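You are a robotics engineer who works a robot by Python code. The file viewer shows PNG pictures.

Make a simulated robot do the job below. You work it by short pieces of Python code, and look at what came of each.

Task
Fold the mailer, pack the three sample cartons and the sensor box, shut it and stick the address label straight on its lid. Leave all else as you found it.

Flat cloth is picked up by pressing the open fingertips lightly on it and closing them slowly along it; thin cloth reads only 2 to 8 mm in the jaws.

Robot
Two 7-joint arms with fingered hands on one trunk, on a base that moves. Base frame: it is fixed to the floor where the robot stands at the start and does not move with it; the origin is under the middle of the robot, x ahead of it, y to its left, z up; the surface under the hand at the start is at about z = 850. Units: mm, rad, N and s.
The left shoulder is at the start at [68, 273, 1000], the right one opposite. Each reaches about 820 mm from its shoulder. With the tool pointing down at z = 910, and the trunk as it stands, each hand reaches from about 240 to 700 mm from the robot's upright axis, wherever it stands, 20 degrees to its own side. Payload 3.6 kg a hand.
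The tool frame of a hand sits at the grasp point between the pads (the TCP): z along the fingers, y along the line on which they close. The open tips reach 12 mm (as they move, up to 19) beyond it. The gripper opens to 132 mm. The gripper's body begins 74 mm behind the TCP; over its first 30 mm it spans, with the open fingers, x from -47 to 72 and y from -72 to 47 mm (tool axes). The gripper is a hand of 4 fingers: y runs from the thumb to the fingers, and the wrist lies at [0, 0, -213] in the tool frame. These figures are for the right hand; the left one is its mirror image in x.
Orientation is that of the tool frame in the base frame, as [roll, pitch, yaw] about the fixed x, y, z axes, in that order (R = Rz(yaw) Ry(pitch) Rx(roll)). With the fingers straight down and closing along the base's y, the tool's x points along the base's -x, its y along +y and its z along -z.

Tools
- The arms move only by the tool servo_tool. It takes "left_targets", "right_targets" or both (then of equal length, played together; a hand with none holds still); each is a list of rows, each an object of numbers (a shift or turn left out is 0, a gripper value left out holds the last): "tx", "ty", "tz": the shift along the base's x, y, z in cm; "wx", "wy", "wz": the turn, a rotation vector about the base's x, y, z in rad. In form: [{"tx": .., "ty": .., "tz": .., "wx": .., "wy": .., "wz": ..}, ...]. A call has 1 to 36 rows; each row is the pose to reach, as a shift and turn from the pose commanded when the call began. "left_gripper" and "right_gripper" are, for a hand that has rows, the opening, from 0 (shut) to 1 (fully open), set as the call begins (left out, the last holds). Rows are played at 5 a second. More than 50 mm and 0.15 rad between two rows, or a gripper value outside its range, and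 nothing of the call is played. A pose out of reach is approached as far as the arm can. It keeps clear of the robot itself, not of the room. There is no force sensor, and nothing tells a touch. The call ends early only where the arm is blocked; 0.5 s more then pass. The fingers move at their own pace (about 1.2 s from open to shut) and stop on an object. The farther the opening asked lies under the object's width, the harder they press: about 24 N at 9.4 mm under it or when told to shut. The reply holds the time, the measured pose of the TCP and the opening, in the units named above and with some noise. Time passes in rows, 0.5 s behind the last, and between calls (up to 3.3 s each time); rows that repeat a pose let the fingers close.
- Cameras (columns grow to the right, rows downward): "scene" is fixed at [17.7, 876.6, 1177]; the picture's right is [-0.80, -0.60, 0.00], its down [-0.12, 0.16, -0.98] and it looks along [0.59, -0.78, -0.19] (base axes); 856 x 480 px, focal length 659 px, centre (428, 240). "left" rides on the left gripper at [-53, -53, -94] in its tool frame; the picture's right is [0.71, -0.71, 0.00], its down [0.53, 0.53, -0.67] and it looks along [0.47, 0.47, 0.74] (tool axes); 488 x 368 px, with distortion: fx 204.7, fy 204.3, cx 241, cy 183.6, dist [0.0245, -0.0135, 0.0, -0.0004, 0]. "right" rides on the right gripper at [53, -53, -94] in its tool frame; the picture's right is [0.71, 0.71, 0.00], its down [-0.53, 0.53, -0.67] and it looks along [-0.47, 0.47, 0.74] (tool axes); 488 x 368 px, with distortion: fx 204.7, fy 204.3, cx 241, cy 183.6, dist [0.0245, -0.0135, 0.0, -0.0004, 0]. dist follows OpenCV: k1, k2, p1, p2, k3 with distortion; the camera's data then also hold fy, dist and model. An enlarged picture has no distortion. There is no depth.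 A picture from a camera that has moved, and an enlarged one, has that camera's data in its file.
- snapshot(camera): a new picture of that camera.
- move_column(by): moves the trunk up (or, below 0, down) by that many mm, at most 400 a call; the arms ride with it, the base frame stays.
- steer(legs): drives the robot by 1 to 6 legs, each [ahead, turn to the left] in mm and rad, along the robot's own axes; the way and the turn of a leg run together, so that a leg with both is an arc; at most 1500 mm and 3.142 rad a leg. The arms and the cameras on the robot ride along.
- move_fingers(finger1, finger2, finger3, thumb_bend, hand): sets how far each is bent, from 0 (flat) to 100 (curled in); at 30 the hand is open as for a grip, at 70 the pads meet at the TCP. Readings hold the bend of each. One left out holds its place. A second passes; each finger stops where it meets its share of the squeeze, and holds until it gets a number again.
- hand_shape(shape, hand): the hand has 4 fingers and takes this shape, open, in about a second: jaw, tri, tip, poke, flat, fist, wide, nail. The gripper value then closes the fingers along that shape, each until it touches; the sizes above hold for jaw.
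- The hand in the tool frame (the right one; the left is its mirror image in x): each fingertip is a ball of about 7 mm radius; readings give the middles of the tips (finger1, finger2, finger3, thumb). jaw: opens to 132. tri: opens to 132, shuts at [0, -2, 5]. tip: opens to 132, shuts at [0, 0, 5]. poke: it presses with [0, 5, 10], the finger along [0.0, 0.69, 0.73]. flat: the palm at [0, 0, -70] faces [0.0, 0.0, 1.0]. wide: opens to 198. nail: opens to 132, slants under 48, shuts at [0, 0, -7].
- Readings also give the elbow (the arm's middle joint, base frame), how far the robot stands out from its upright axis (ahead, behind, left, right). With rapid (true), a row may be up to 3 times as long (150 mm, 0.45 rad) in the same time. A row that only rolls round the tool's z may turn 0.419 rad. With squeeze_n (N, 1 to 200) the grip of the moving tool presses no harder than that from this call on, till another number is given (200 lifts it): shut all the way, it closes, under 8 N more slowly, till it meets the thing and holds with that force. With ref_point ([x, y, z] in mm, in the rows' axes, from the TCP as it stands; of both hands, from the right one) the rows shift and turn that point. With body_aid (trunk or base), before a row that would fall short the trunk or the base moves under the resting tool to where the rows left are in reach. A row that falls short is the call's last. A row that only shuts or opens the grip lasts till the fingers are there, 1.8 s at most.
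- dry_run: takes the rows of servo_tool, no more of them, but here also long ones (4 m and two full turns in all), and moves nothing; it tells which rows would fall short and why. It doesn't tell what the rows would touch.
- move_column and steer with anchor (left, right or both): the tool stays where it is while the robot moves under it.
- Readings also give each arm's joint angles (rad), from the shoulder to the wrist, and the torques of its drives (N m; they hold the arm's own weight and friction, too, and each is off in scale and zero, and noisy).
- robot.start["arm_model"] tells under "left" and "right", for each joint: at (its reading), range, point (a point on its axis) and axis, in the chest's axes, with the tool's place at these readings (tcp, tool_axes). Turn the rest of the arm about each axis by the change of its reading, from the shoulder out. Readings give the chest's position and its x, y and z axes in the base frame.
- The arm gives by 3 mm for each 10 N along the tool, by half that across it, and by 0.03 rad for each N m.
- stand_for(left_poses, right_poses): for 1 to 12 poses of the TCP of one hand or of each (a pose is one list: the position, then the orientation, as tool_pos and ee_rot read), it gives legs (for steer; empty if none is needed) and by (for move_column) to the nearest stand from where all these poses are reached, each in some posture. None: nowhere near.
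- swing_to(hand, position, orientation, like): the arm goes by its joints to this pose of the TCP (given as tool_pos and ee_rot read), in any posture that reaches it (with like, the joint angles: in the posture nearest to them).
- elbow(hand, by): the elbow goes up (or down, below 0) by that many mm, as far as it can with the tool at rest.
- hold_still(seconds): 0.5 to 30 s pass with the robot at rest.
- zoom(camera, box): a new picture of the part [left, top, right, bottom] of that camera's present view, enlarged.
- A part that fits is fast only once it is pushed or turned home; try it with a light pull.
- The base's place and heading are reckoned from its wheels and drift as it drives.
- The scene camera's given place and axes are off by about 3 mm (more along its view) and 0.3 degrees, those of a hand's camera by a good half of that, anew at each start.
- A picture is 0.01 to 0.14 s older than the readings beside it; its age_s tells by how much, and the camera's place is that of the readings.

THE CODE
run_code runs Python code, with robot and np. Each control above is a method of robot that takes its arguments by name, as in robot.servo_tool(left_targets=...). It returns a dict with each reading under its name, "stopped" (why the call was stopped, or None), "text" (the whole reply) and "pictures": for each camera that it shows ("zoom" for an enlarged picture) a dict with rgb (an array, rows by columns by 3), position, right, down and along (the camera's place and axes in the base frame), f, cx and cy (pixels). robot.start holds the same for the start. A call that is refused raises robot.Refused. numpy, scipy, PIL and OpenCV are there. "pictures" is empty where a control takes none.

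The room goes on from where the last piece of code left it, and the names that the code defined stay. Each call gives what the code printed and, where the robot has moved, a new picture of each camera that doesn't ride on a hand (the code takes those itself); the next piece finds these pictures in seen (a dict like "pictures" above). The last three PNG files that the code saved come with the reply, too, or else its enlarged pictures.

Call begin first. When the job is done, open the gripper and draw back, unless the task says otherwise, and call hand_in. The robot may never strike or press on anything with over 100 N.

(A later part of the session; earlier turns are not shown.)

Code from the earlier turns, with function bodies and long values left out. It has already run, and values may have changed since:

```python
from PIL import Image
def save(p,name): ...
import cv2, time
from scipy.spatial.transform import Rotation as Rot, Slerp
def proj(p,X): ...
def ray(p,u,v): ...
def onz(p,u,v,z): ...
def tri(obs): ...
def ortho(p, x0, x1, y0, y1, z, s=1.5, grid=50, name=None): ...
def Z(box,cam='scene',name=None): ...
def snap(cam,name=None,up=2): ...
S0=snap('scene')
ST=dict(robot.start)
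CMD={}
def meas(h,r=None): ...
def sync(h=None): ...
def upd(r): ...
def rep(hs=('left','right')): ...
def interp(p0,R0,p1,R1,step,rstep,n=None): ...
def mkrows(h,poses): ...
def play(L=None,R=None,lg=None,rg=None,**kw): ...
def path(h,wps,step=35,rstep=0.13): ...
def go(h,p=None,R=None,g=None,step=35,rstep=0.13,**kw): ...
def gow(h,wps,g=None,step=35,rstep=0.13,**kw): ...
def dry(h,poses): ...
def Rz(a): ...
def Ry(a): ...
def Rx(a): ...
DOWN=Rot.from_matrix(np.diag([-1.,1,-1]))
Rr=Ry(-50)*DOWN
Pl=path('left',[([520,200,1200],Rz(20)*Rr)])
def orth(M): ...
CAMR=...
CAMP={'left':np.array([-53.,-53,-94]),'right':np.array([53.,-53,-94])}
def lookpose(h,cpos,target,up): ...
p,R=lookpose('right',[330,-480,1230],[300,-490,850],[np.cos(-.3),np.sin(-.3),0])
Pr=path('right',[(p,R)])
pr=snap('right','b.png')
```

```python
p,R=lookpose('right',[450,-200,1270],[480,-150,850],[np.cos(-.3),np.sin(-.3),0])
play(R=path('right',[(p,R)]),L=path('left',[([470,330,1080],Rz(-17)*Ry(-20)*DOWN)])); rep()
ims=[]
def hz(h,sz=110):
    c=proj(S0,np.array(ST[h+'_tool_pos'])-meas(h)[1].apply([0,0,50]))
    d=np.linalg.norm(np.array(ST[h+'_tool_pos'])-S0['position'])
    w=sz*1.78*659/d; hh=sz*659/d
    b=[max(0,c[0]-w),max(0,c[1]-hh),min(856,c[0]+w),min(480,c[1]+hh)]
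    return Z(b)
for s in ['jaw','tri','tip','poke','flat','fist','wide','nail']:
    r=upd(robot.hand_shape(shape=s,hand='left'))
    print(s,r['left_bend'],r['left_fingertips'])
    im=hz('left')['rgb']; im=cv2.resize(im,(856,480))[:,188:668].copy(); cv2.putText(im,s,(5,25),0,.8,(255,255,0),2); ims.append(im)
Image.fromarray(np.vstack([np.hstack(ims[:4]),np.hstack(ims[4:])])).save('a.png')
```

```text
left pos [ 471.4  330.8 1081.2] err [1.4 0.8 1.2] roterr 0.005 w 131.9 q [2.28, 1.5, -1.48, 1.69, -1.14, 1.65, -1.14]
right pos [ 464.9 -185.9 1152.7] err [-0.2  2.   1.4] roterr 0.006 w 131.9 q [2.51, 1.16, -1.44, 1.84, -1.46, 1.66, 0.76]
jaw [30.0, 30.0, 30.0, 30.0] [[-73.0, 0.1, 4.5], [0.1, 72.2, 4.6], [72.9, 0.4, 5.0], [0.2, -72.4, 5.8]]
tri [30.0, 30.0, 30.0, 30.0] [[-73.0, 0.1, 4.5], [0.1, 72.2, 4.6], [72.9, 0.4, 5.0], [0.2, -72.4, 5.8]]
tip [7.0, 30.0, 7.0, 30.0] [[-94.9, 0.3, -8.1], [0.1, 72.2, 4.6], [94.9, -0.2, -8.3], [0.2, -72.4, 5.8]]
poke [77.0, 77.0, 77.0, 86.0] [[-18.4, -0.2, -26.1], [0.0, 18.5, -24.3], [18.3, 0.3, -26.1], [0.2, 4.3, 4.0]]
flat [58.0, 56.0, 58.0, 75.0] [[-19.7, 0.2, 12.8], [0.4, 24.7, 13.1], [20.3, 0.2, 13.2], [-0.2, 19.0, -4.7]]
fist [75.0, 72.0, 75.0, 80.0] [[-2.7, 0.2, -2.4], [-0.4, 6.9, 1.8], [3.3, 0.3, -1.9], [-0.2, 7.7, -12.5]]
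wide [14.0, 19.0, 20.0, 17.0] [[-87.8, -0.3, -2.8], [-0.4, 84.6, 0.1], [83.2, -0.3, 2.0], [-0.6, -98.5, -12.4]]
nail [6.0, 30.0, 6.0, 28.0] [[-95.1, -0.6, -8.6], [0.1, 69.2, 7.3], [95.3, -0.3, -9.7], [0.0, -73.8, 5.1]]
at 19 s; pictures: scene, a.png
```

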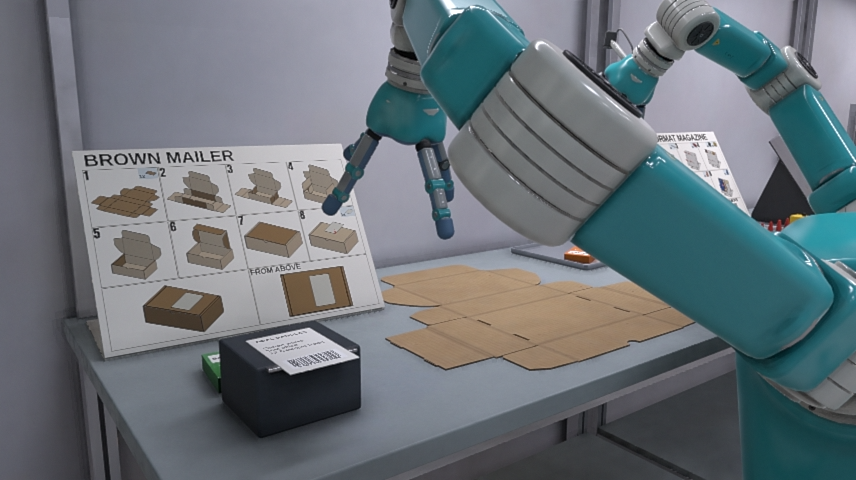

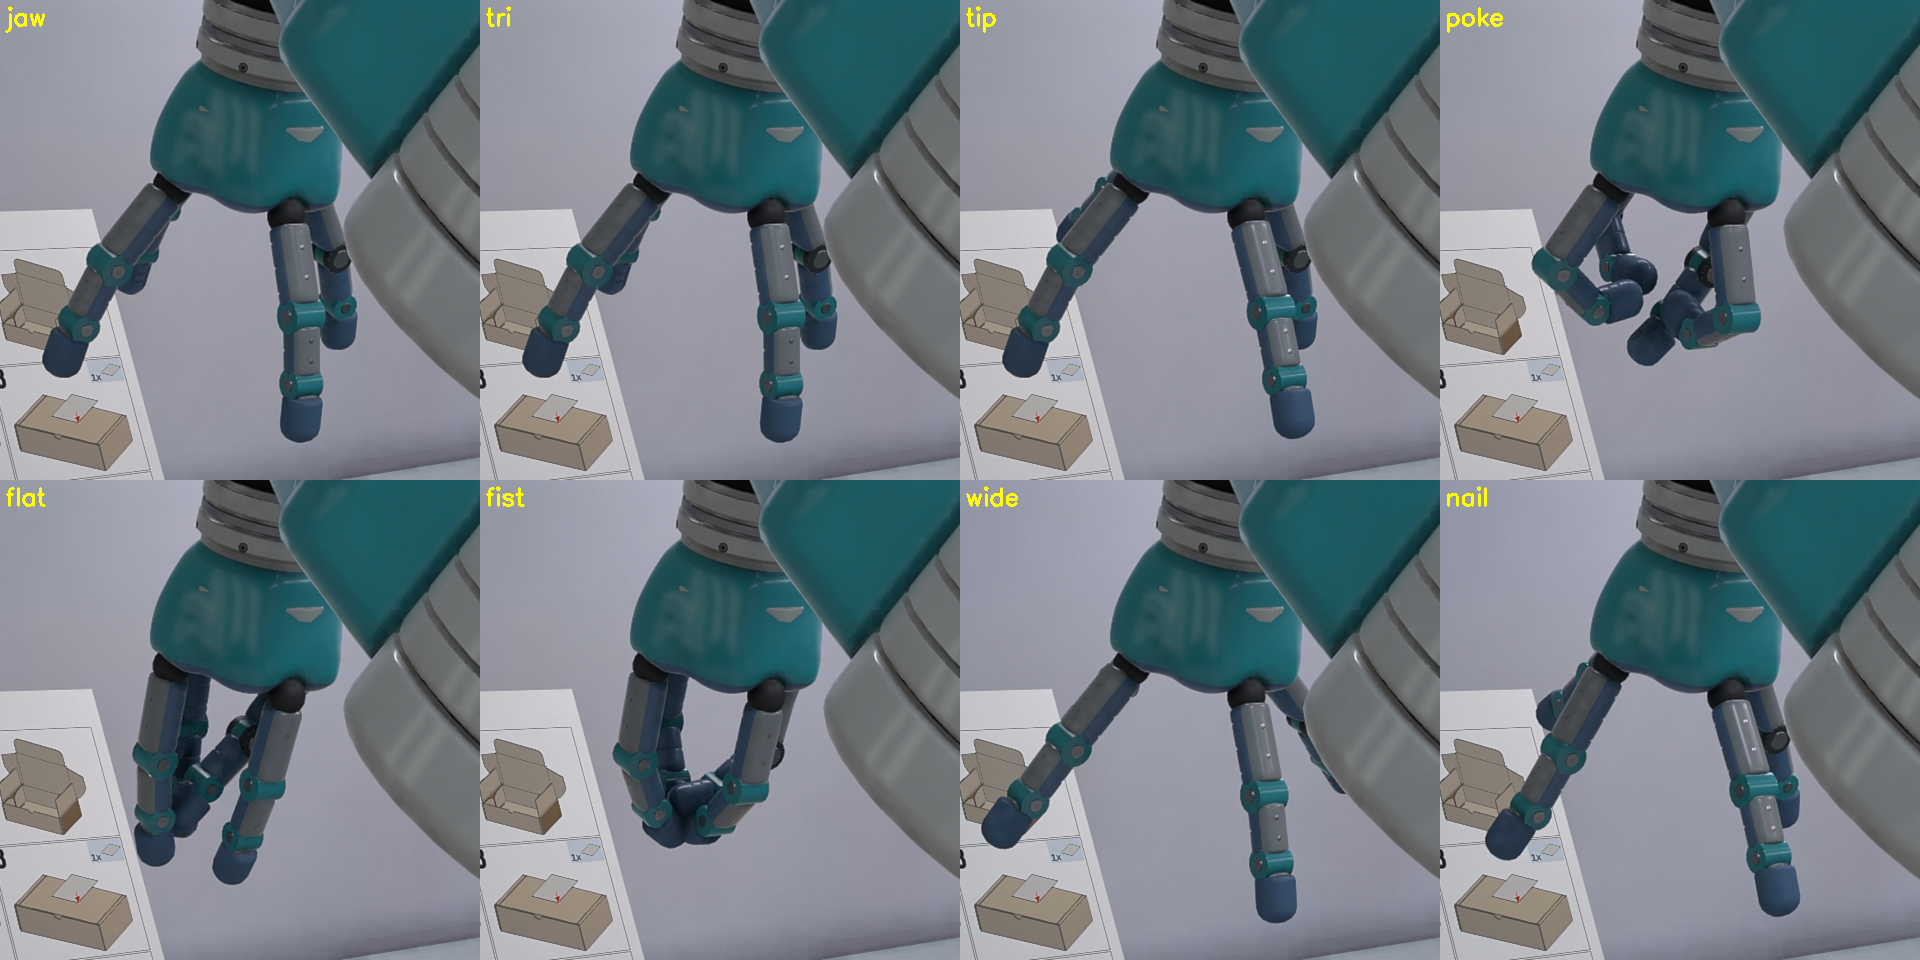

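```python
ims=[]
def addim(s):
    im=hz('left',80)['rgb']; im=cv2.resize(im,(856,480))[:,188:668].copy(); cv2.putText(im,s,(5,25),0,.8,(255,255,0),2); ims.append(im)
go('left',R=Rz(-17+35)*DOWN,p=[470,330,1030])
def grip(h,g,n=3,**kw):
    P=[CMD[h]]*n
    return play(L=P,lg=g,**kw) if h=='left' else play(R=P,rg=g,**kw)
for g in [0.3,0.15,0.0]:
    grip('left',g,6); print('nail',g,ST['left_grip_width'],ST['left_bend'],ST['left_fingertips']); addim('nail %.2f'%g)
upd(robot.hand_shape(shape='tip',hand='left'))
for g in [0.3,0.0]:
    grip('left',g,6); print('tip',g,ST['left_grip_width'],ST['left_bend'],ST['left_fingertips'])
addim('tip0')
upd(robot.hand_shape(shape='jaw',hand='left'))
def mf(h,f1=None,f2=None,f3=None,th=None):
    a={k:float(v) for k,v in dict(finger1=f1,finger2=f2,finger3=f3,thumb_bend=th).items() if v is not None}
    return upd(robot.move_fingers(hand=h,**a))
TAB={}
for b in [0,10,20,30,40,50,60,70,80,90,100]:
    mf('left',0,b,0,0); print('f2',b,ST['left_bend'],ST['left_fingertips']); TAB[('f2',b)]=ST['left_fingertips'][1]
    if b in(60,100): addim('f2 %d'%b)
mf('left',0,0,0,0)
for b in [10,20,30,40,50,60,70,80,90,100]:
    mf('left',0,0,0,b); print('th',b,ST['left_bend'],ST['left_fingertips'][3]); TAB[('th',b)]=ST['left_fingertips'][3]
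    if b in(60,100): addim('th %d'%b)
Image.fromarray(np.vstack([np.hstack(ims[:4]),np.hstack(ims[4:])])).save('a.png')
pr=snap('right','b.png')
```

```text
nail 0.3 38.3 [7.0, 63.0, 6.0, 51.0] [[-93.7, -0.1, -6.9], [0.0, 26.5, -7.2], [95.6, -0.2, -7.3], [0.3, -26.5, -6.8]]
nail 0.15 18.6 [11.0, 70.0, 7.0, 58.0] [[-89.5, 0.7, -3.1], [0.2, 16.2, -7.4], [93.5, -0.5, -8.1], [-0.3, -16.4, -6.1]]
nail 0.0 0.1 [17.0, 75.0, 20.0, 86.0] [[-84.8, 0.3, -0.8], [0.1, 4.6, -6.4], [80.2, 0.4, 1.7], [-0.1, -3.3, -7.7]]
tip 0.3 38.9 [11.0, 58.0, 6.0, 58.0] [[-90.3, -0.7, -3.5], [-0.5, 25.6, 4.5], [95.3, 0.0, -7.6], [-0.3, -25.5, 4.4]]
tip 0.0 0.0 [21.0, 71.0, 22.0, 70.0] [[-82.1, -0.3, 1.5], [-0.4, 2.4, 5.5], [81.1, 0.0, 1.9], [0.0, -3.9, 3.8]]
f2 0 [7.0, 0.0, 2.0, 4.0] [[-94.3, 0.0, -7.4], [-0.3, 98.7, -10.1], [98.1, 0.4, -10.9], [-0.4, -97.5, -12.8]]
f2 10 [0.0, 10.0, 0.0, 4.0] [[-100.9, -0.1, -14.4], [0.5, 91.8, -7.8], [98.1, -0.1, -12.1], [-0.4, -97.5, -12.8]]
f2 20 [0.0, 20.0, 0.0, 4.0] [[-100.9, -0.1, -14.4], [-0.1, 83.7, 0.1], [98.1, -0.1, -12.1], [-0.4, -97.5, -12.8]]
f2 30 [0.0, 29.0, 0.0, 4.0] [[-100.9, -0.1, -14.4], [-0.3, 73.0, 4.3], [98.1, -0.1, -12.1], [-0.4, -97.5, -12.8]]
f2 40 [0.0, 36.0, 0.0, 3.0] [[-100.9, -0.1, -14.4], [0.0, 62.6, 5.8], [98.1, -0.1, -12.1], [-0.4, -97.5, -12.8]]
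f2 50 [0.0, 50.0, 0.0, 3.0] [[-100.9, -0.1, -14.4], [-0.1, 40.6, 5.6], [98.1, -0.1, -12.1], [-0.4, -97.5, -12.8]]
f2 60 [0.0, 60.0, 0.0, 3.0] [[-100.9, -0.1, -14.4], [0.0, 24.3, 6.0], [98.1, -0.1, -12.1], [-0.4, -97.5, -12.8]]
f2 70 [0.0, 68.0, 0.0, 3.0] [[-100.9, -0.1, -14.4], [0.0, 9.5, 7.3], [98.1, -0.1, -12.1], [-0.4, -97.5, -12.8]]
f2 80 [0.0, 79.0, 0.0, 16.0] [[-100.9, -0.1, -14.4], [0.0, -6.3, -5.9], [98.1, -0.1, -12.1], [-0.1, -102.0, -15.7]]
f2 90 [0.0, 89.0, 0.0, 14.0] [[-100.9, -0.1, -14.4], [0.6, -13.8, -20.5], [98.1, -0.1, -12.1], [-0.1, -102.0, -15.7]]
f2 100 [0.0, 99.0, 0.0, 14.0] [[-100.9, -0.1, -14.4], [-0.6, -18.0, -36.7], [98.1, -0.1, -12.1], [-0.1, -102.0, -15.7]]
th 10 [0.0, 40.0, 0.0, 21.0] [0.2, -94.3, -7.6]
th 20 [0.0, 6.0, 0.0, 15.0] [0.3, -83.2, -0.5]
th 30 [0.0, 1.0, 0.0, 5.0] [0.5, -72.2, 5.0]
th 40 [0.0, 1.0, 0.0, 11.0] [0.7, -79.8, 2.4]
th 50 [0.0, 1.0, 0.0, 5.0] [0.1, -68.7, 7.1]
th 60 [0.0, 1.0, 0.0, 30.0] [0.2, -46.4, 12.7]
th 70 [0.0, 1.0, 0.0, 71.0] [0.3, -5.7, 5.6]
th 80 [0.0, 1.0, 0.0, 80.0] [-0.1, 8.3, -4.8]
th 90 [0.0, 1.0, 0.0, 92.0] [0.2, 18.5, -18.4]
th 100 [0.0, 1.0, 0.0, 100.0] [-0.4, 21.6, -35.8]
at 61 s; pictures: scene, a.png, b.png
```

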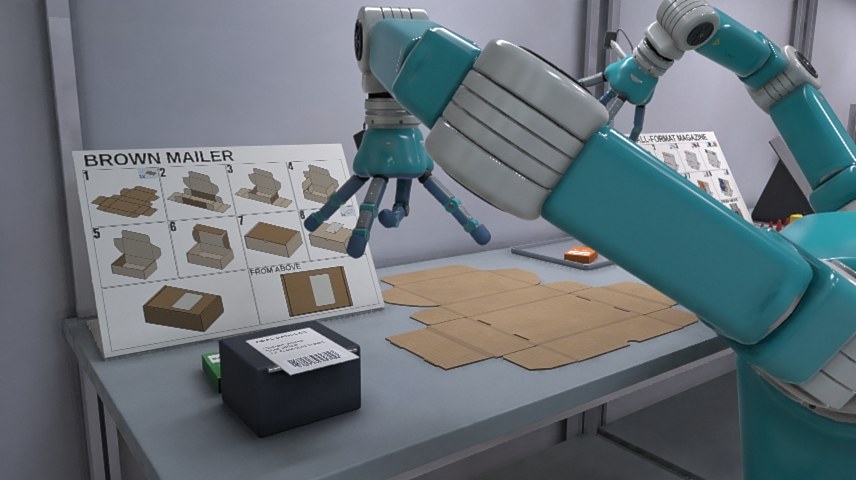

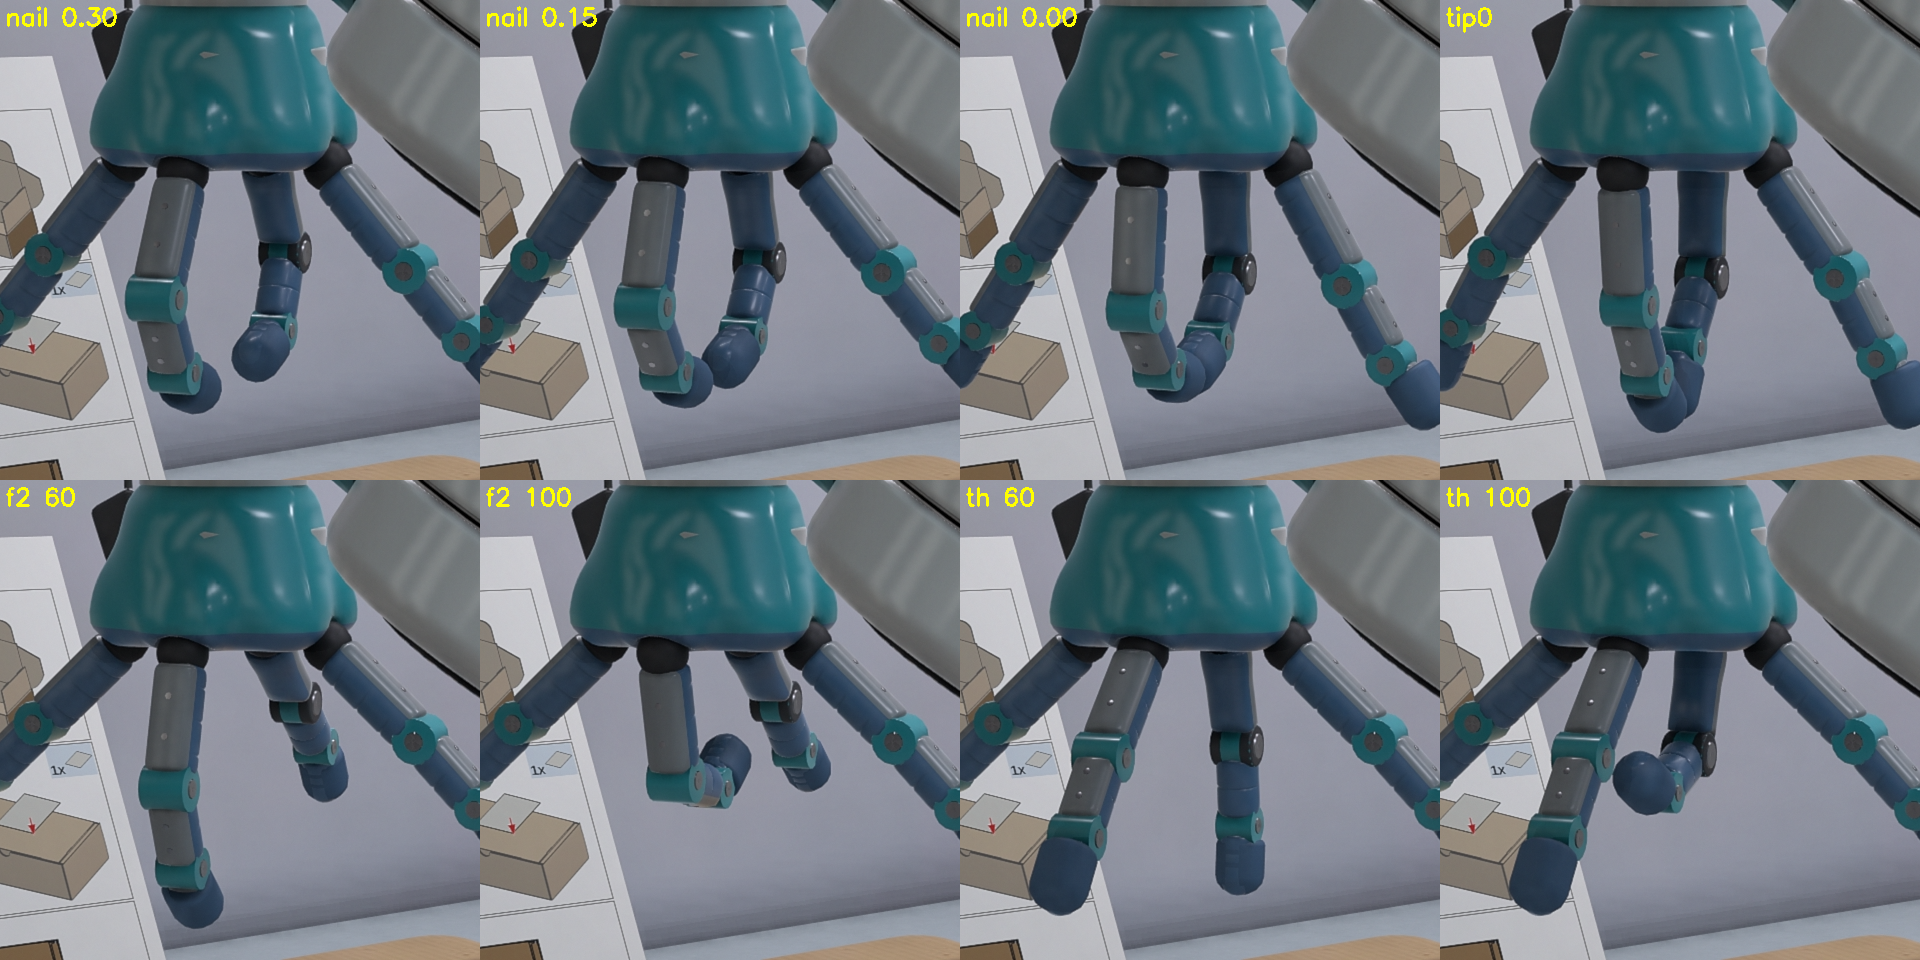

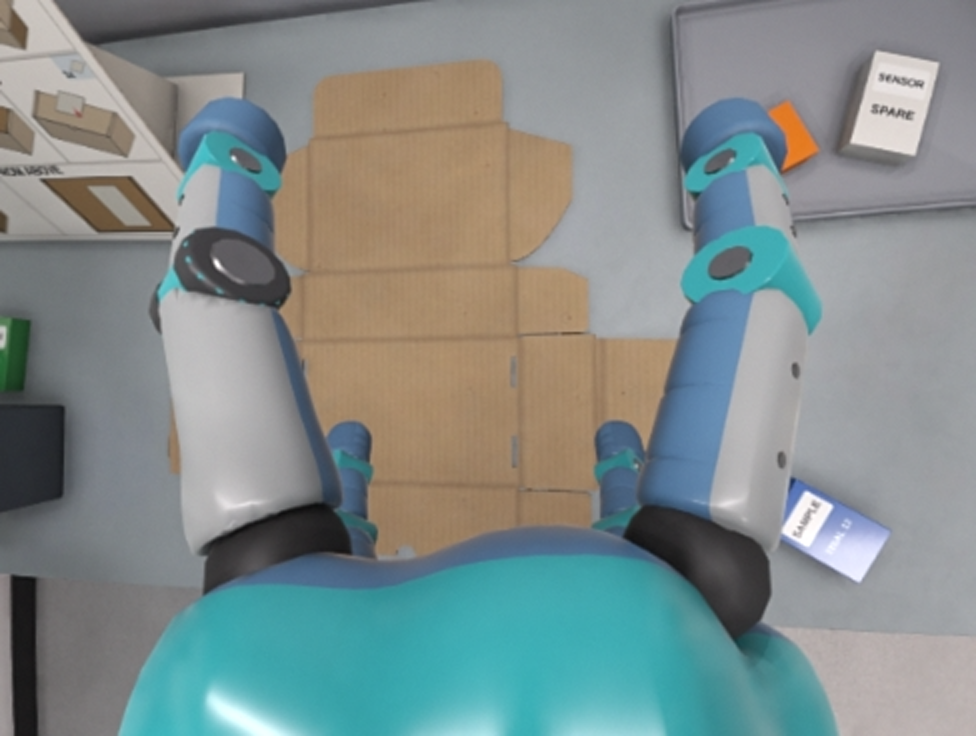

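```python
upd(robot.hand_shape(shape='wide',hand='left'))
mf('right',0,0,0,0)
TH=-17.0
U=np.array([np.cos(np.radians(TH)),np.sin(np.radians(TH)),0]); V=np.array([-U[1],U[0],0])
p,R=lookpose('right',[380,-40,1270],[400,-45,850],U)
play(R=path('right',[(p,R)])); upd(robot.hold_still(seconds=1)); rep(['right'])
pr=snap('right'); 
pz=Z([100,20,390,250],'right','a.png'); print({k:v for k,v in pz.items() if k!='rgb'},pz['rgb'].shape)
PR1=pz
ortho(pz,200,900,-400,300,853,s=1.5,name='b.png')
```

```text
right pos [ 390.5  -43.1 1152.1] err [-1.9  0.4  1.6] roterr 0.007 w 124.6 q [2.67, 0.71, -1.42, 1.68, -1.33, 1.8, 0.98]
{'position': array([ 380.3,  -40.5, 1273.5]), 'right': array([-0.3, -1. , -0. ]), 'down': array([-1. ,  0.3, -0. ]), 'along': array([ 0., -0., -1.]), 'f': 333.4, 'cx': 237.3, 'cy': 264.3, 'age_s': 0.094} (372, 488, 3)
at 65 s; pictures: scene, a.png, b.png
```

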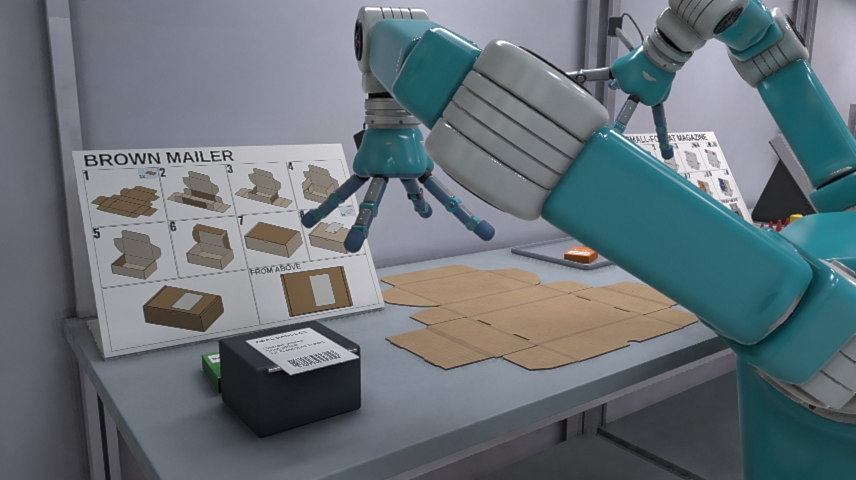

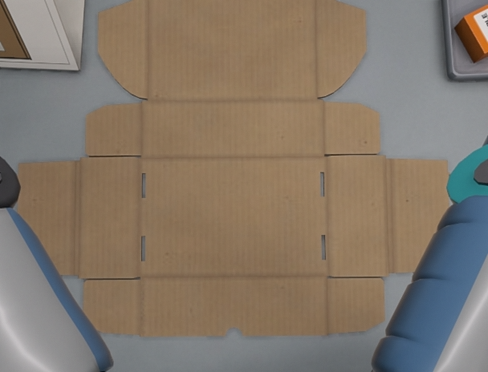

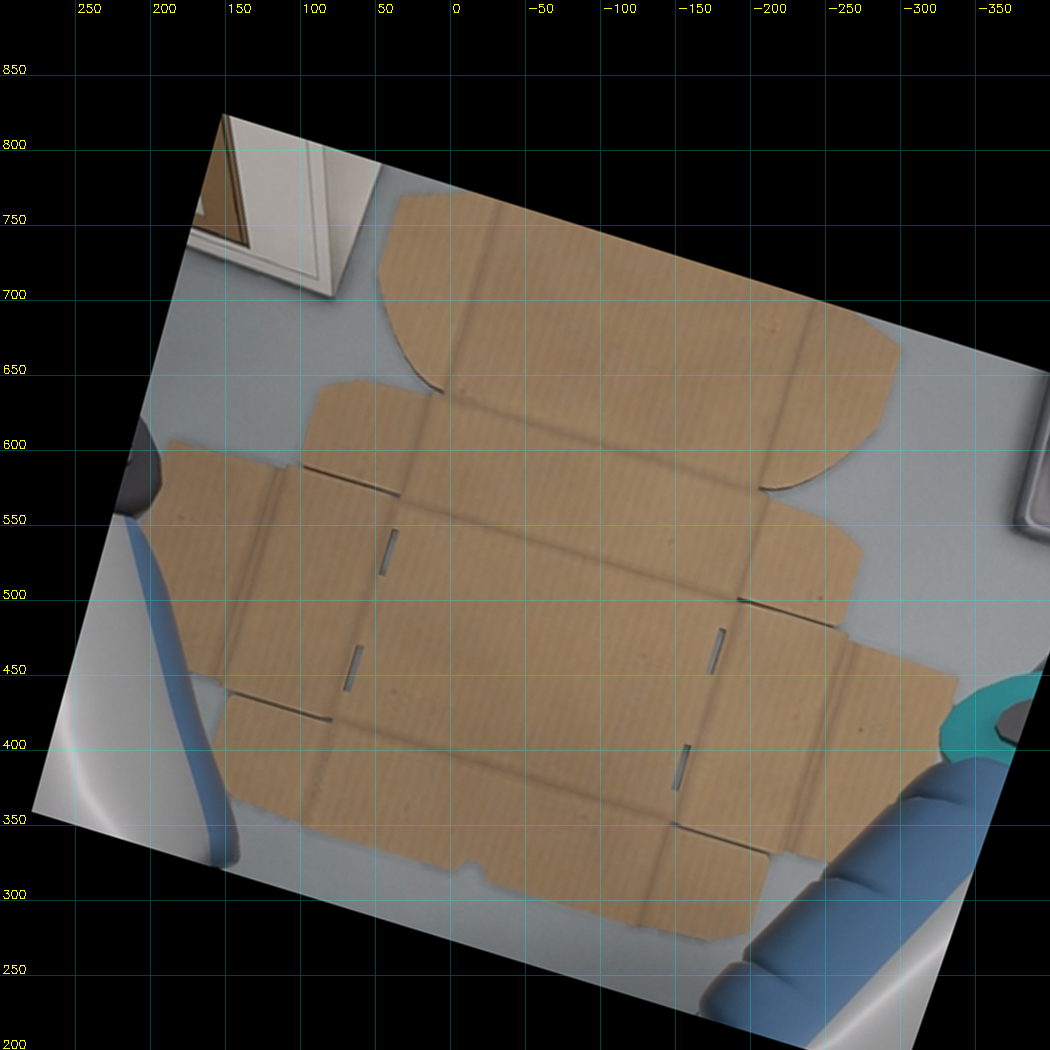

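```python
BOX=dict(c=np.array([460.,-56,0]),a=-17.0)
def B2W(u,v,z):
    a=np.radians(BOX['a']); c=BOX['c']
    return np.stack(np.broadcast_arrays(c[0]+u*np.cos(a)-v*np.sin(a),c[1]+u*np.sin(a)+v*np.cos(a),z+0.0*u),-1)
def W2B(P):
    P=np.asarray(P,float);a=np.radians(BOX['a']); d=P-BOX['c']
    return np.stack([d[...,0]*np.cos(a)+d[...,1]*np.sin(a),-d[...,0]*np.sin(a)+d[...,1]*np.cos(a),P[...,2]],-1)
def RB(): return Rz(BOX['a'])
def orthoB(ps,u0,u1,v0,v1,z,s=2,grid=20,name=None):
    if isinstance(ps,dict): ps=[ps]
    H=int((u1-u0)*s);W=int((v1-v0)*s)
    us=u1-(np.arange(H)+.5)/s; vs=v1-(np.arange(W)+.5)/s
    X=B2W(np.repeat(us[:,None],W,1),np.repeat(vs[None],H,0),z)
    im=np.zeros((H,W,3),np.uint8)
    for p in ps:
        uv=proj(p,X).astype(np.float32); h,w=p['rgb'].shape[:2]
        m=(uv[...,0]>0)&(uv[...,0]<w-1)&(uv[...,1]>0)&(uv[...,1]<h-1)
        t=cv2.remap(p['rgb'],uv[...,0],uv[...,1],cv2.INTER_CUBIC); im[m]=t[m]
    if grid:
        ov=im.copy()
        for x in np.arange(np.ceil(u0/grid)*grid,u1,grid):
            v=int((u1-x)*s);cv2.line(ov,(0,v),(W,v),(0,255,255),1)
            for q in(im,ov):cv2.putText(q,str(int(x)),(2,v-2),0,.4,(255,255,0),1)
        for y in np.arange(np.ceil(v0/grid)*grid,v1,grid):
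            u=int((v1-y)*s);cv2.line(ov,(u,0),(u,H),(0,255,255),1)
            for q in(im,ov):cv2.putText(q,str(int(y)),(u+2,12),0,.4,(255,255,0),1)
        im=cv2.addWeighted(im,.8,ov,.2,0)
    if name: Image.fromarray(im).save(name)
    return im
ps=[]
for y in [0,75,150]:
    for x in [95,195,295]:
        ps.append(Z([x,y,x+110,y+83],'right'))
PRS1=ps
orthoB(ps,-180,330,-300,300,853,s=2.5,name='a.png')
Z([380,305,520,385],name='b.png')
```

```text
at 65 s; pictures: a.png, b.png
```

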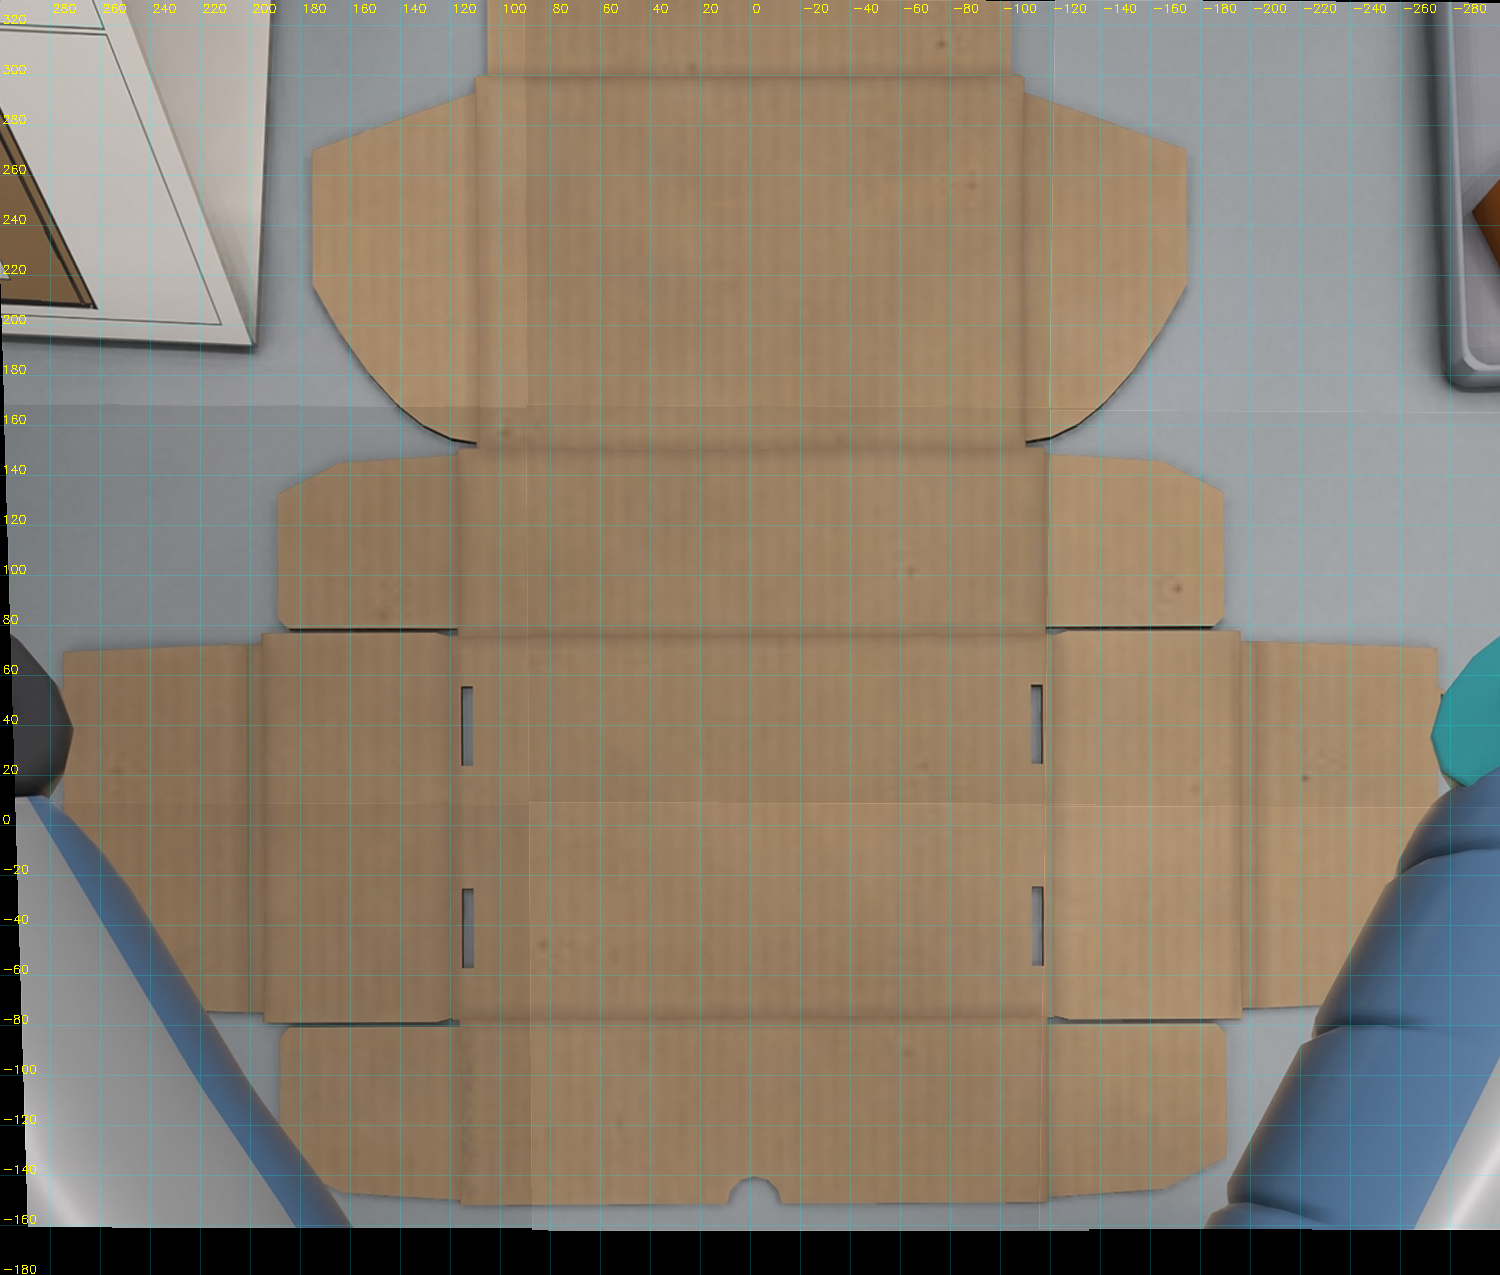

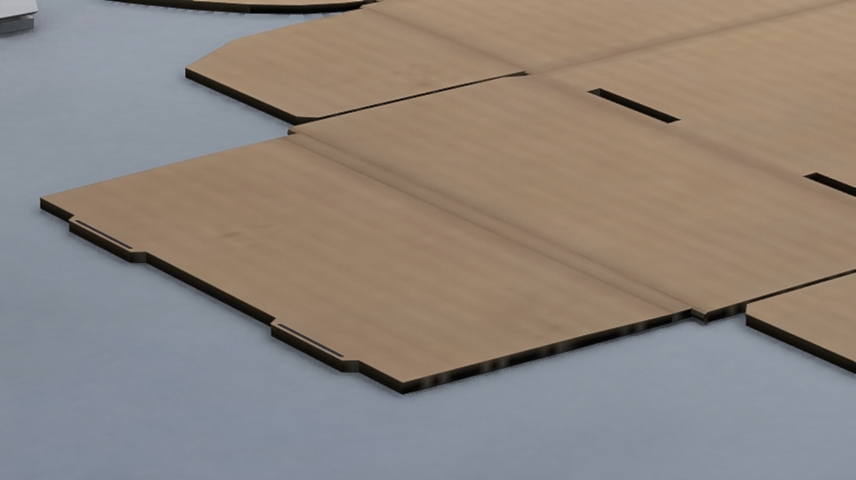

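```python
BOX['c']=B2W(-0.6,-0.7,0); BOX['a']=-16.85
r=upd(robot.move_column(by=180,anchor='both')); print(r['text']); sync()
```

```text
time_s: 68.4
left_tool_pos: [468.0, 328.9, 1030.7]
left_ee_rot: [3.139, -0.004, -2.828]
left_grip_width: 196.0
left_shape: wide
left_bend: [0.0, 0.0, 0.0, 2.0]
left_fingertips: [[-104.2, -0.4, -17.6], [0.2, 104.2, -18.1], [104.9, 0.2, -17.0], [0.4, -105.1, -18.8]]
left_joint angles: [1.885, 1.295, -1.799, 1.744, -1.189, 1.36, -0.545]
left_joint torques: [12.26, 2.24, 5.91, -1.93, 0.07, 0.08, -0.11]
left_elbow: [233.1, 494.7, 1296.5]
right_tool_pos: [390.4, -42.7, 1151.9]
right_ee_rot: [-2.534, -0.519, -1.254]
right_grip_width: 124.6
right_shape: fingers
right_bend: [0.0, 0.0, 0.0, 0.0]
right_fingertips: [[99.9, -0.2, -13.5], [0.6, 99.5, -13.3], [-99.6, 0.0, -12.8], [0.2, -97.3, -12.1]]
right_joint angles: [2.389, 0.6, -1.604, 2.042, -1.532, 1.524, 1.382]
right_joint torques: [12.47, 5.28, 5.29, -2.3, -0.44, 0.22, 0.03]
right_elbow: [257.9, -268.8, 1412.2]
trunk travel left (down, up): [-430.0, 246.0]
robot x, y, heading: [-3.0, 1.8, -0.001]
stands out: [578.0, 250.0, 572.0, 345.0]
chest position: [6.6, 1.0, 1151.0]
chest axes: [[0.9996, 0.0001, -0.0284], [-0.0001, 1.0, 0.0], [0.0284, 0.0, 0.9996]]
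at 68 s; pictures: scene
```

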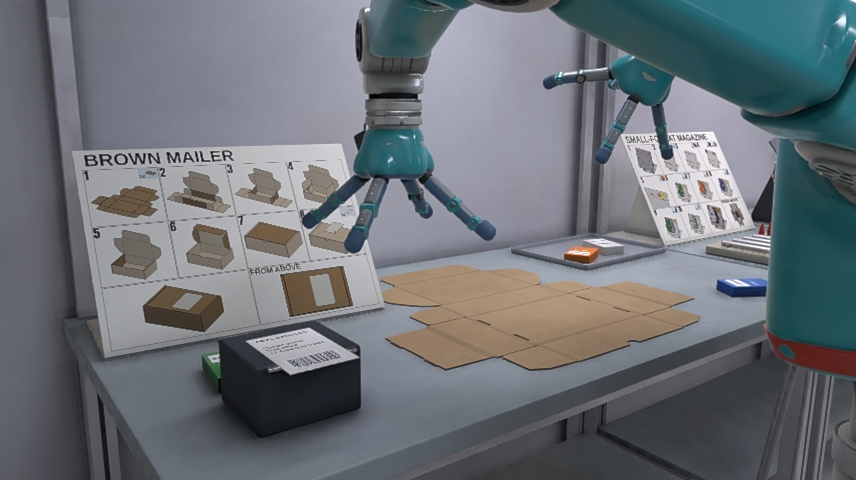

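```python
def tips(h):
    p,R=meas(h); return p+R.apply(np.array(ST[h+'_fingertips']))
def ZS(P,half=60,name=None):
    P=np.array(P,float); c=proj(S0,P); d=(P-S0['position'])@S0['along']
    hh=half*659/d; w=hh*856/480
    b=[c[0]-w,c[1]-hh,c[0]+w,c[1]+hh]
    if b[0]<0: b[2]-=b[0]; b[0]=0
    if b[1]<0: b[3]-=b[1]; b[1]=0
    if b[2]>856: b[0]-=b[2]-856; b[2]=856
    if b[3]>480: b[1]-=b[3]-480; b[3]=480
    return Z([float(x) for x in b],name=name)
upd(robot.hand_shape(shape='nail',hand='left'))
P=B2W(-120,290,900)
# y axis of the tool across the scene camera's view
go('left',P,Rz(-55)*DOWN,g=0.3); rep(['left'])
for z in [875,865,860,857,854,851,848]:
    go('left',[P[0],P[1],z],step=8); print(z,ST['left_tool_pos'],tips('left')[:,2],ST['left_fingertips'][1],ST['left_fingertips'][3],ST['left_joint torques'])
    if z==857: ZS([P[0],P[1],875],45,'a.png')
    if tips('left')[[1,3],2].min()<857.5 or ST['left_tool_pos'][2]-z>3: break
ZS([P[0],P[1],875],45,'b.png')
```

```text
left pos [428.1 255.3 898.9] err [-0.3 -0.5 -1.1] roterr 0.006 w 39.0 q [1.64, 1.12, -1.79, 1.94, -1.47, 1.11, -1.45]
875 [428.0, 255.7, 875.0] [883.7 881.4 883.8 881.6] [0.1, 26.6, -6.5] [0.4, -25.6, -6.5] [12.14, 4.63, 5.08, -0.22, 0.0, -0.06, -0.06]
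865 [427.4, 257.2, 864.3] [873.  870.7 873.1 870.9] [0.1, 26.6, -6.5] [0.4, -25.6, -6.5] [12.68, 4.67, 5.57, -0.33, 0.09, 0.13, -0.14]
860 [427.4, 256.3, 860.7] [869.4 867.1 869.5 867.3] [0.1, 26.6, -6.5] [0.4, -25.6, -6.5] [12.11, 4.85, 5.3, -0.47, -0.01, -0.04, -0.06]
857 [427.9, 256.2, 857.1] [865.8 863.5 865.9 863.7] [0.1, 26.6, -6.5] [0.4, -25.6, -6.5] [11.98, 3.98, 5.24, -0.63, -0.03, -0.06, -0.08]
854 [429.5, 257.3, 853.7] [862.4 860.1 862.5 860.3] [0.1, 26.6, -6.5] [0.4, -25.6, -6.5] [11.84, 4.23, 5.25, -0.57, -0.04, -0.06, -0.14]
851 [428.6, 257.9, 852.1] [860.8 858.5 860.9 858.7] [0.1, 26.6, -6.5] [0.4, -25.6, -6.5] [11.74, 4.09, 5.42, -0.93, 0.0, -0.02, -0.04]
848 [429.2, 256.7, 849.0] [857.9 857.  857.6 855.6] [0.0, 26.5, -8.1] [0.4, -25.6, -6.5] [10.54, 4.11, 4.31, -0.03, -0.04, -0.23, -0.11]
at 77 s; pictures: scene, a.png, b.png
```

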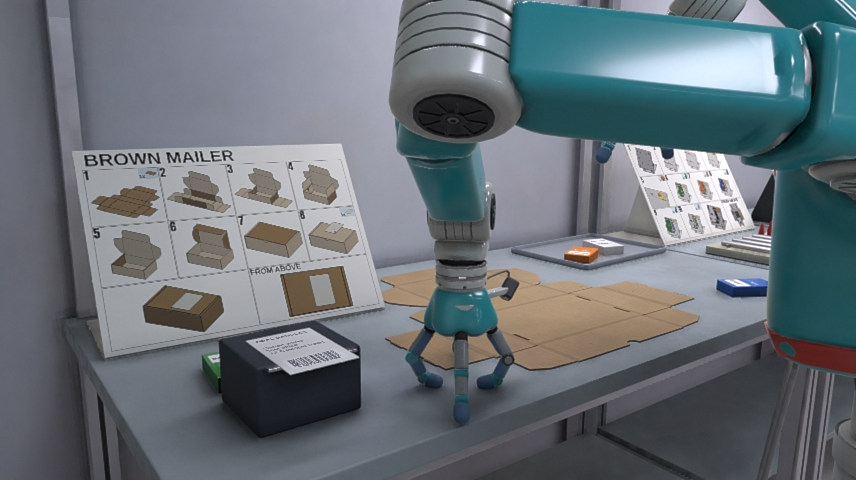

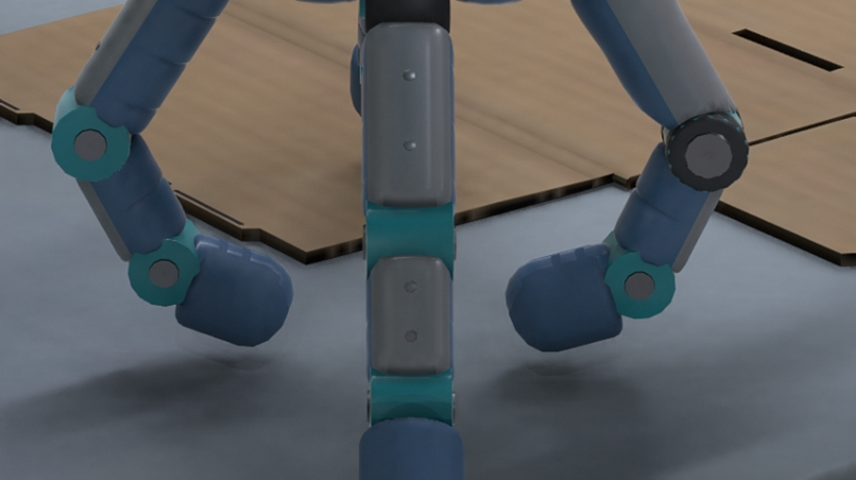

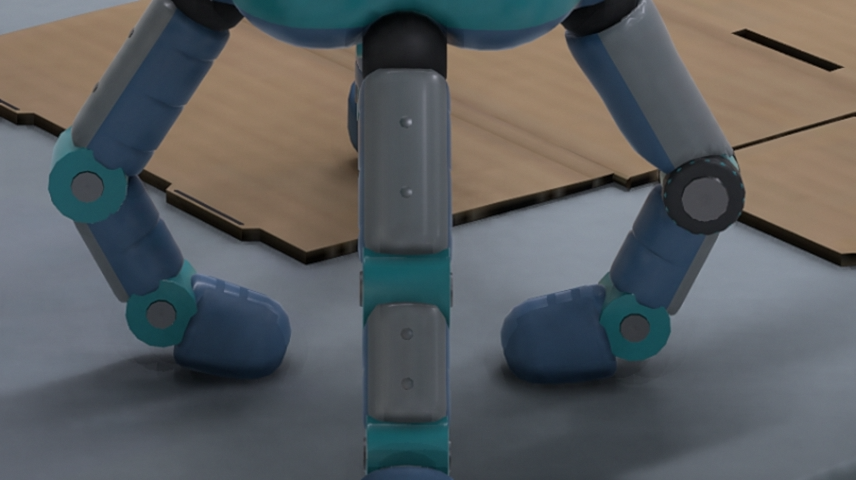

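```python
ZT=850.0
go('left',np.array(CMD['left'][0])+[0,0,50])
upd(robot.hand_shape(shape='jaw',hand='right'))
Rh=RB()*Rz(90)*DOWN
print(dry('right',path('right',[(B2W(10,-50,950),Rh),(B2W(10,-50,865),Rh)])))
go('right',B2W(10,-50,950),Rh,g=0.3); rep()
for z in [880,870,867,865,863,861]:
    go('right',B2W(10,-50,z),step=15); print(z,ST['right_tool_pos'],tips('right')[:,2],ST['right_fingertips'],ST['right_joint torques'])
snap('right','a.png')
```

```text
every row is in reach
right fingertips at the last pose, as now bent (base frame): [[434.0, -176.0, 859.0], [386.0, -86.0, 859.0], [475.0, -38.0, 859.0], [525.0, -128.0, 861.0]]
left pos [430.  257.2 898.4] err [1.6 1.4 0.4] roterr 0.003 w 38.7 q [1.64, 1.12, -1.79, 1.94, -1.47, 1.11, -1.45]
right pos [ 454.2 -106.6  952.3] err [-0.1  0.6  2.3] roterr 0.010 w 37.4 q [1.8, 0.73, -1.71, 1.7, -1.31, 1.21, 1.54]
880 [453.5, -106.5, 880.9] [875.9 876.6 875.9 876.7] [[25.9, -0.2, 5.0], [0.5, 26.1, 4.1], [-26.4, 0.1, 5.0], [-0.2, -27.5, 4.4]] [17.75, 4.42, 6.49, -0.16, -0.07, -0.04, 0.01]
870 [452.7, -105.4, 871.8] [866.8 867.5 866.8 867.6] [[25.9, -0.2, 5.0], [0.5, 26.1, 4.1], [-26.4, 0.1, 5.0], [-0.2, -27.5, 4.4]] [17.62, 4.39, 6.57, -0.14, -0.05, 0.0, 0.02]
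867 [454.7, -107.3, 868.3] [863.3 864.  863.3 864.1] [[25.9, -0.2, 5.0], [0.5, 26.1, 4.1], [-26.4, 0.1, 5.0], [-0.2, -27.5, 4.4]] [17.09, 3.44, 6.27, -0.81, -0.08, -0.11, 0.01]
865 [452.9, -104.7, 866.4] [861.3 862.1 861.5 862.2] [[25.9, -0.2, 5.0], [0.5, 26.1, 4.1], [-26.4, 0.1, 5.0], [-0.2, -27.5, 4.4]] [15.78, 3.36, 5.86, -0.53, -0.12, -0.22, -0.04]
863 [452.9, -104.8, 866.1] [861.  861.9 861.2 861.8] [[25.9, -0.2, 5.0], [0.5, 26.1, 4.1], [-26.4, 0.1, 5.0], [-0.2, -27.5, 4.4]] [14.44, 4.07, 4.72, -1.1, -0.39, 0.09, -0.11]
861 [452.8, -105.2, 865.9] [860.8 861.7 860.9 861.6] [[25.9, -0.2, 5.0], [0.5, 26.1, 4.1], [-26.5, -0.3, 5.1], [-0.2, -27.5, 4.4]] [13.76, 3.92, 3.76, -0.25, -0.24, 0.25, -0.08]
at 85 s; pictures: scene, a.png
```

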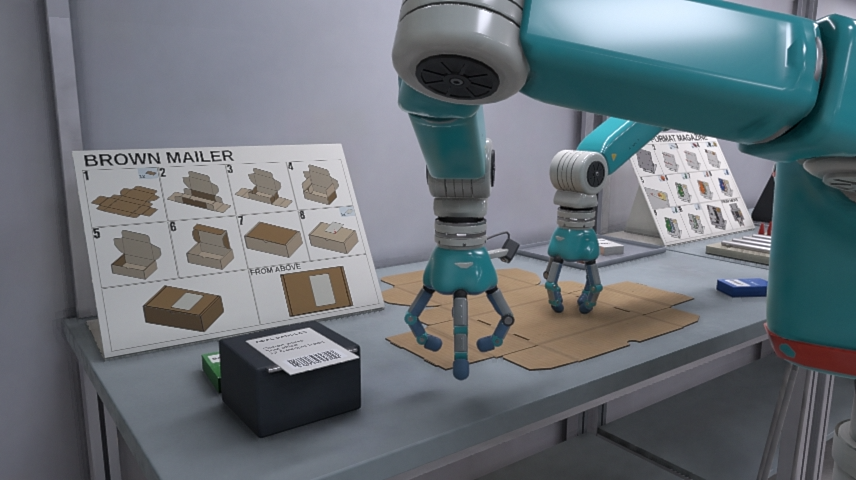

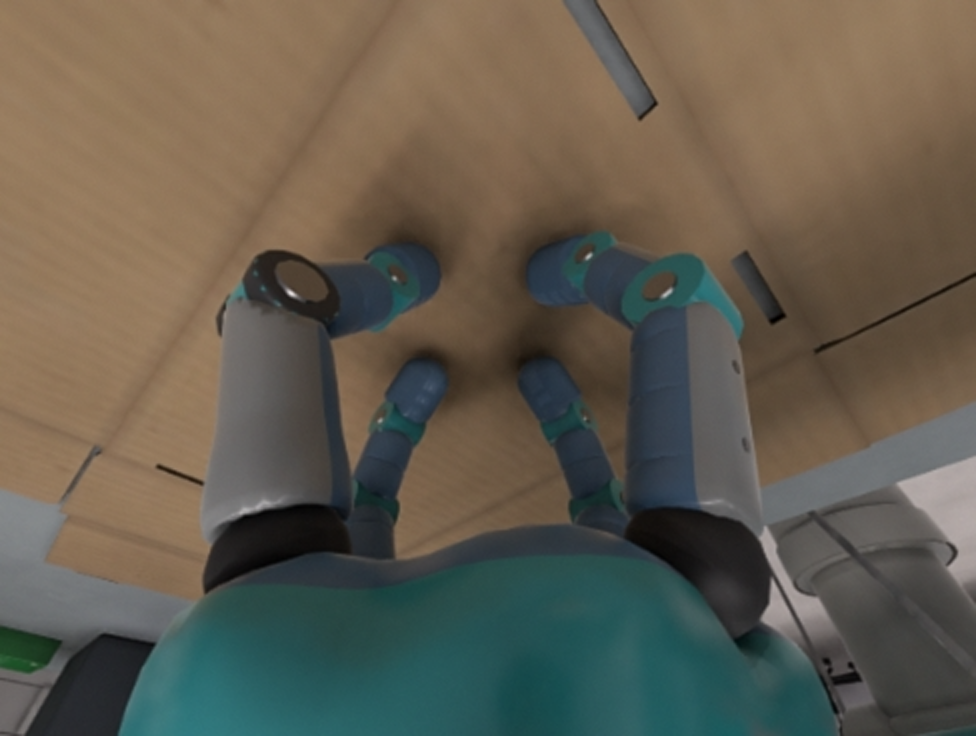

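```python
def tcp_for(tipw,R,tipt): return np.array(tipw,float)-R.apply(np.array(tipt,float))
def RBx(a): return Rot.from_rotvec(RB().apply([1,0,0])*np.radians(a))
def RBy(a): return Rot.from_rotvec(RB().apply([0,1,0])*np.radians(a))
Rn=RBx(-12)*RB()*DOWN
t2=np.array(ST['left_fingertips'][1])
go('left',tcp_for(B2W(0,295,885),Rn,t2),Rn); print(W2B(tips('left')))
mf('left',th=5); upd(robot.hold_still(seconds=1)); print(ST['left_fingertips'],W2B(tips('left')))
```

```text
[[ 94.5 270.4 892.8]
 [ -0.7 296.7 883.7]
 [-96.2 271.1 891.8]
 [ -0.8 244.7 894.5]]
[[-95.8, -0.6, -8.7], [-0.6, 27.0, -5.8], [95.0, 0.1, -8.0], [0.6, -97.3, -11.6]] [[ 94.1 270.3 893.3]
 [ -1.1 296.7 884.2]
 [-96.7 270.8 891.5]
 [ -2.4 176.4 916. ]]
at 89 s; pictures: scene
```

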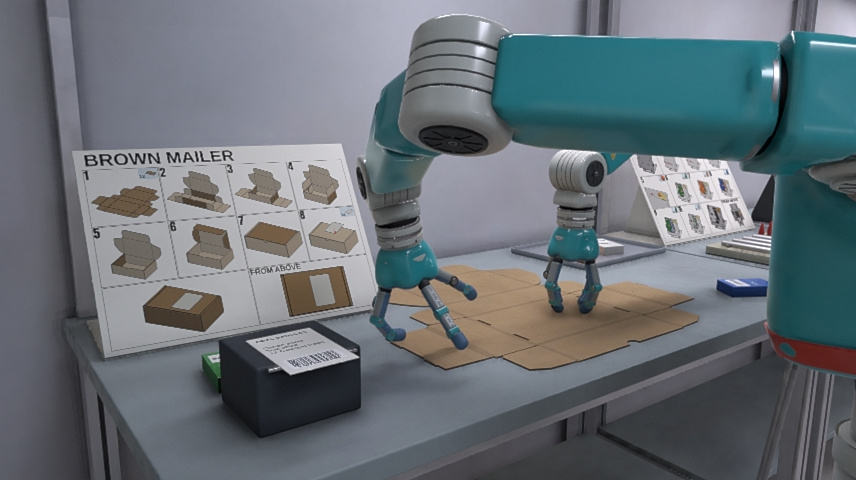

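```python
def sheet(ims,name,cols=2,w=None):
    ims=[i['rgb'] if isinstance(i,dict) else i for i in ims]
    w=w or ims[0].shape[1]; h=int(ims[0].shape[0]*w/ims[0].shape[1])
    ims=[cv2.resize(i,(w,h),interpolation=cv2.INTER_AREA if i.shape[1]>w else cv2.INTER_CUBIC) for i in ims]
    while len(ims)%cols: ims.append(np.zeros_like(ims[0]))
    Image.fromarray(np.vstack([np.hstack(ims[i:i+cols]) for i in range(0,len(ims),cols)])).save(name)
ims=[]
for v,z in [(292,857),(284,857),(279,857),(274,857)]:
    go('left',tcp_for(B2W(0,v,z),Rn,t2),Rn,step=10); print(v,W2B(tips('left'))[1],ST['left_fingertips'][1],ST['left_joint torques'])
    ims.append(ZS(B2W(0,270,865),40))
sheet(ims,'a.png')
```

```text
292 [ -0.7 293.2 856.5] [-0.6, 27.0, -5.8] [14.96, 4.7, 5.26, -1.33, 0.06, -0.12, -0.03]
284 [ -0.7 283.1 858.6] [0.4, 25.4, -7.2] [15.04, 4.9, 5.18, -1.17, 0.16, -0.08, -0.12]
279 [ -0.7 281.5 858.3] [0.4, 25.4, -7.2] [15.71, 4.76, 5.22, -1.14, 0.18, 0.0, -0.1]
274 [ -0.  278.8 855.1] [-0.7, 29.2, -5.6] [15.37, 3.05, 6.13, -0.15, 0.54, -0.36, -0.07]
at 92 s; pictures: scene, a.png
```

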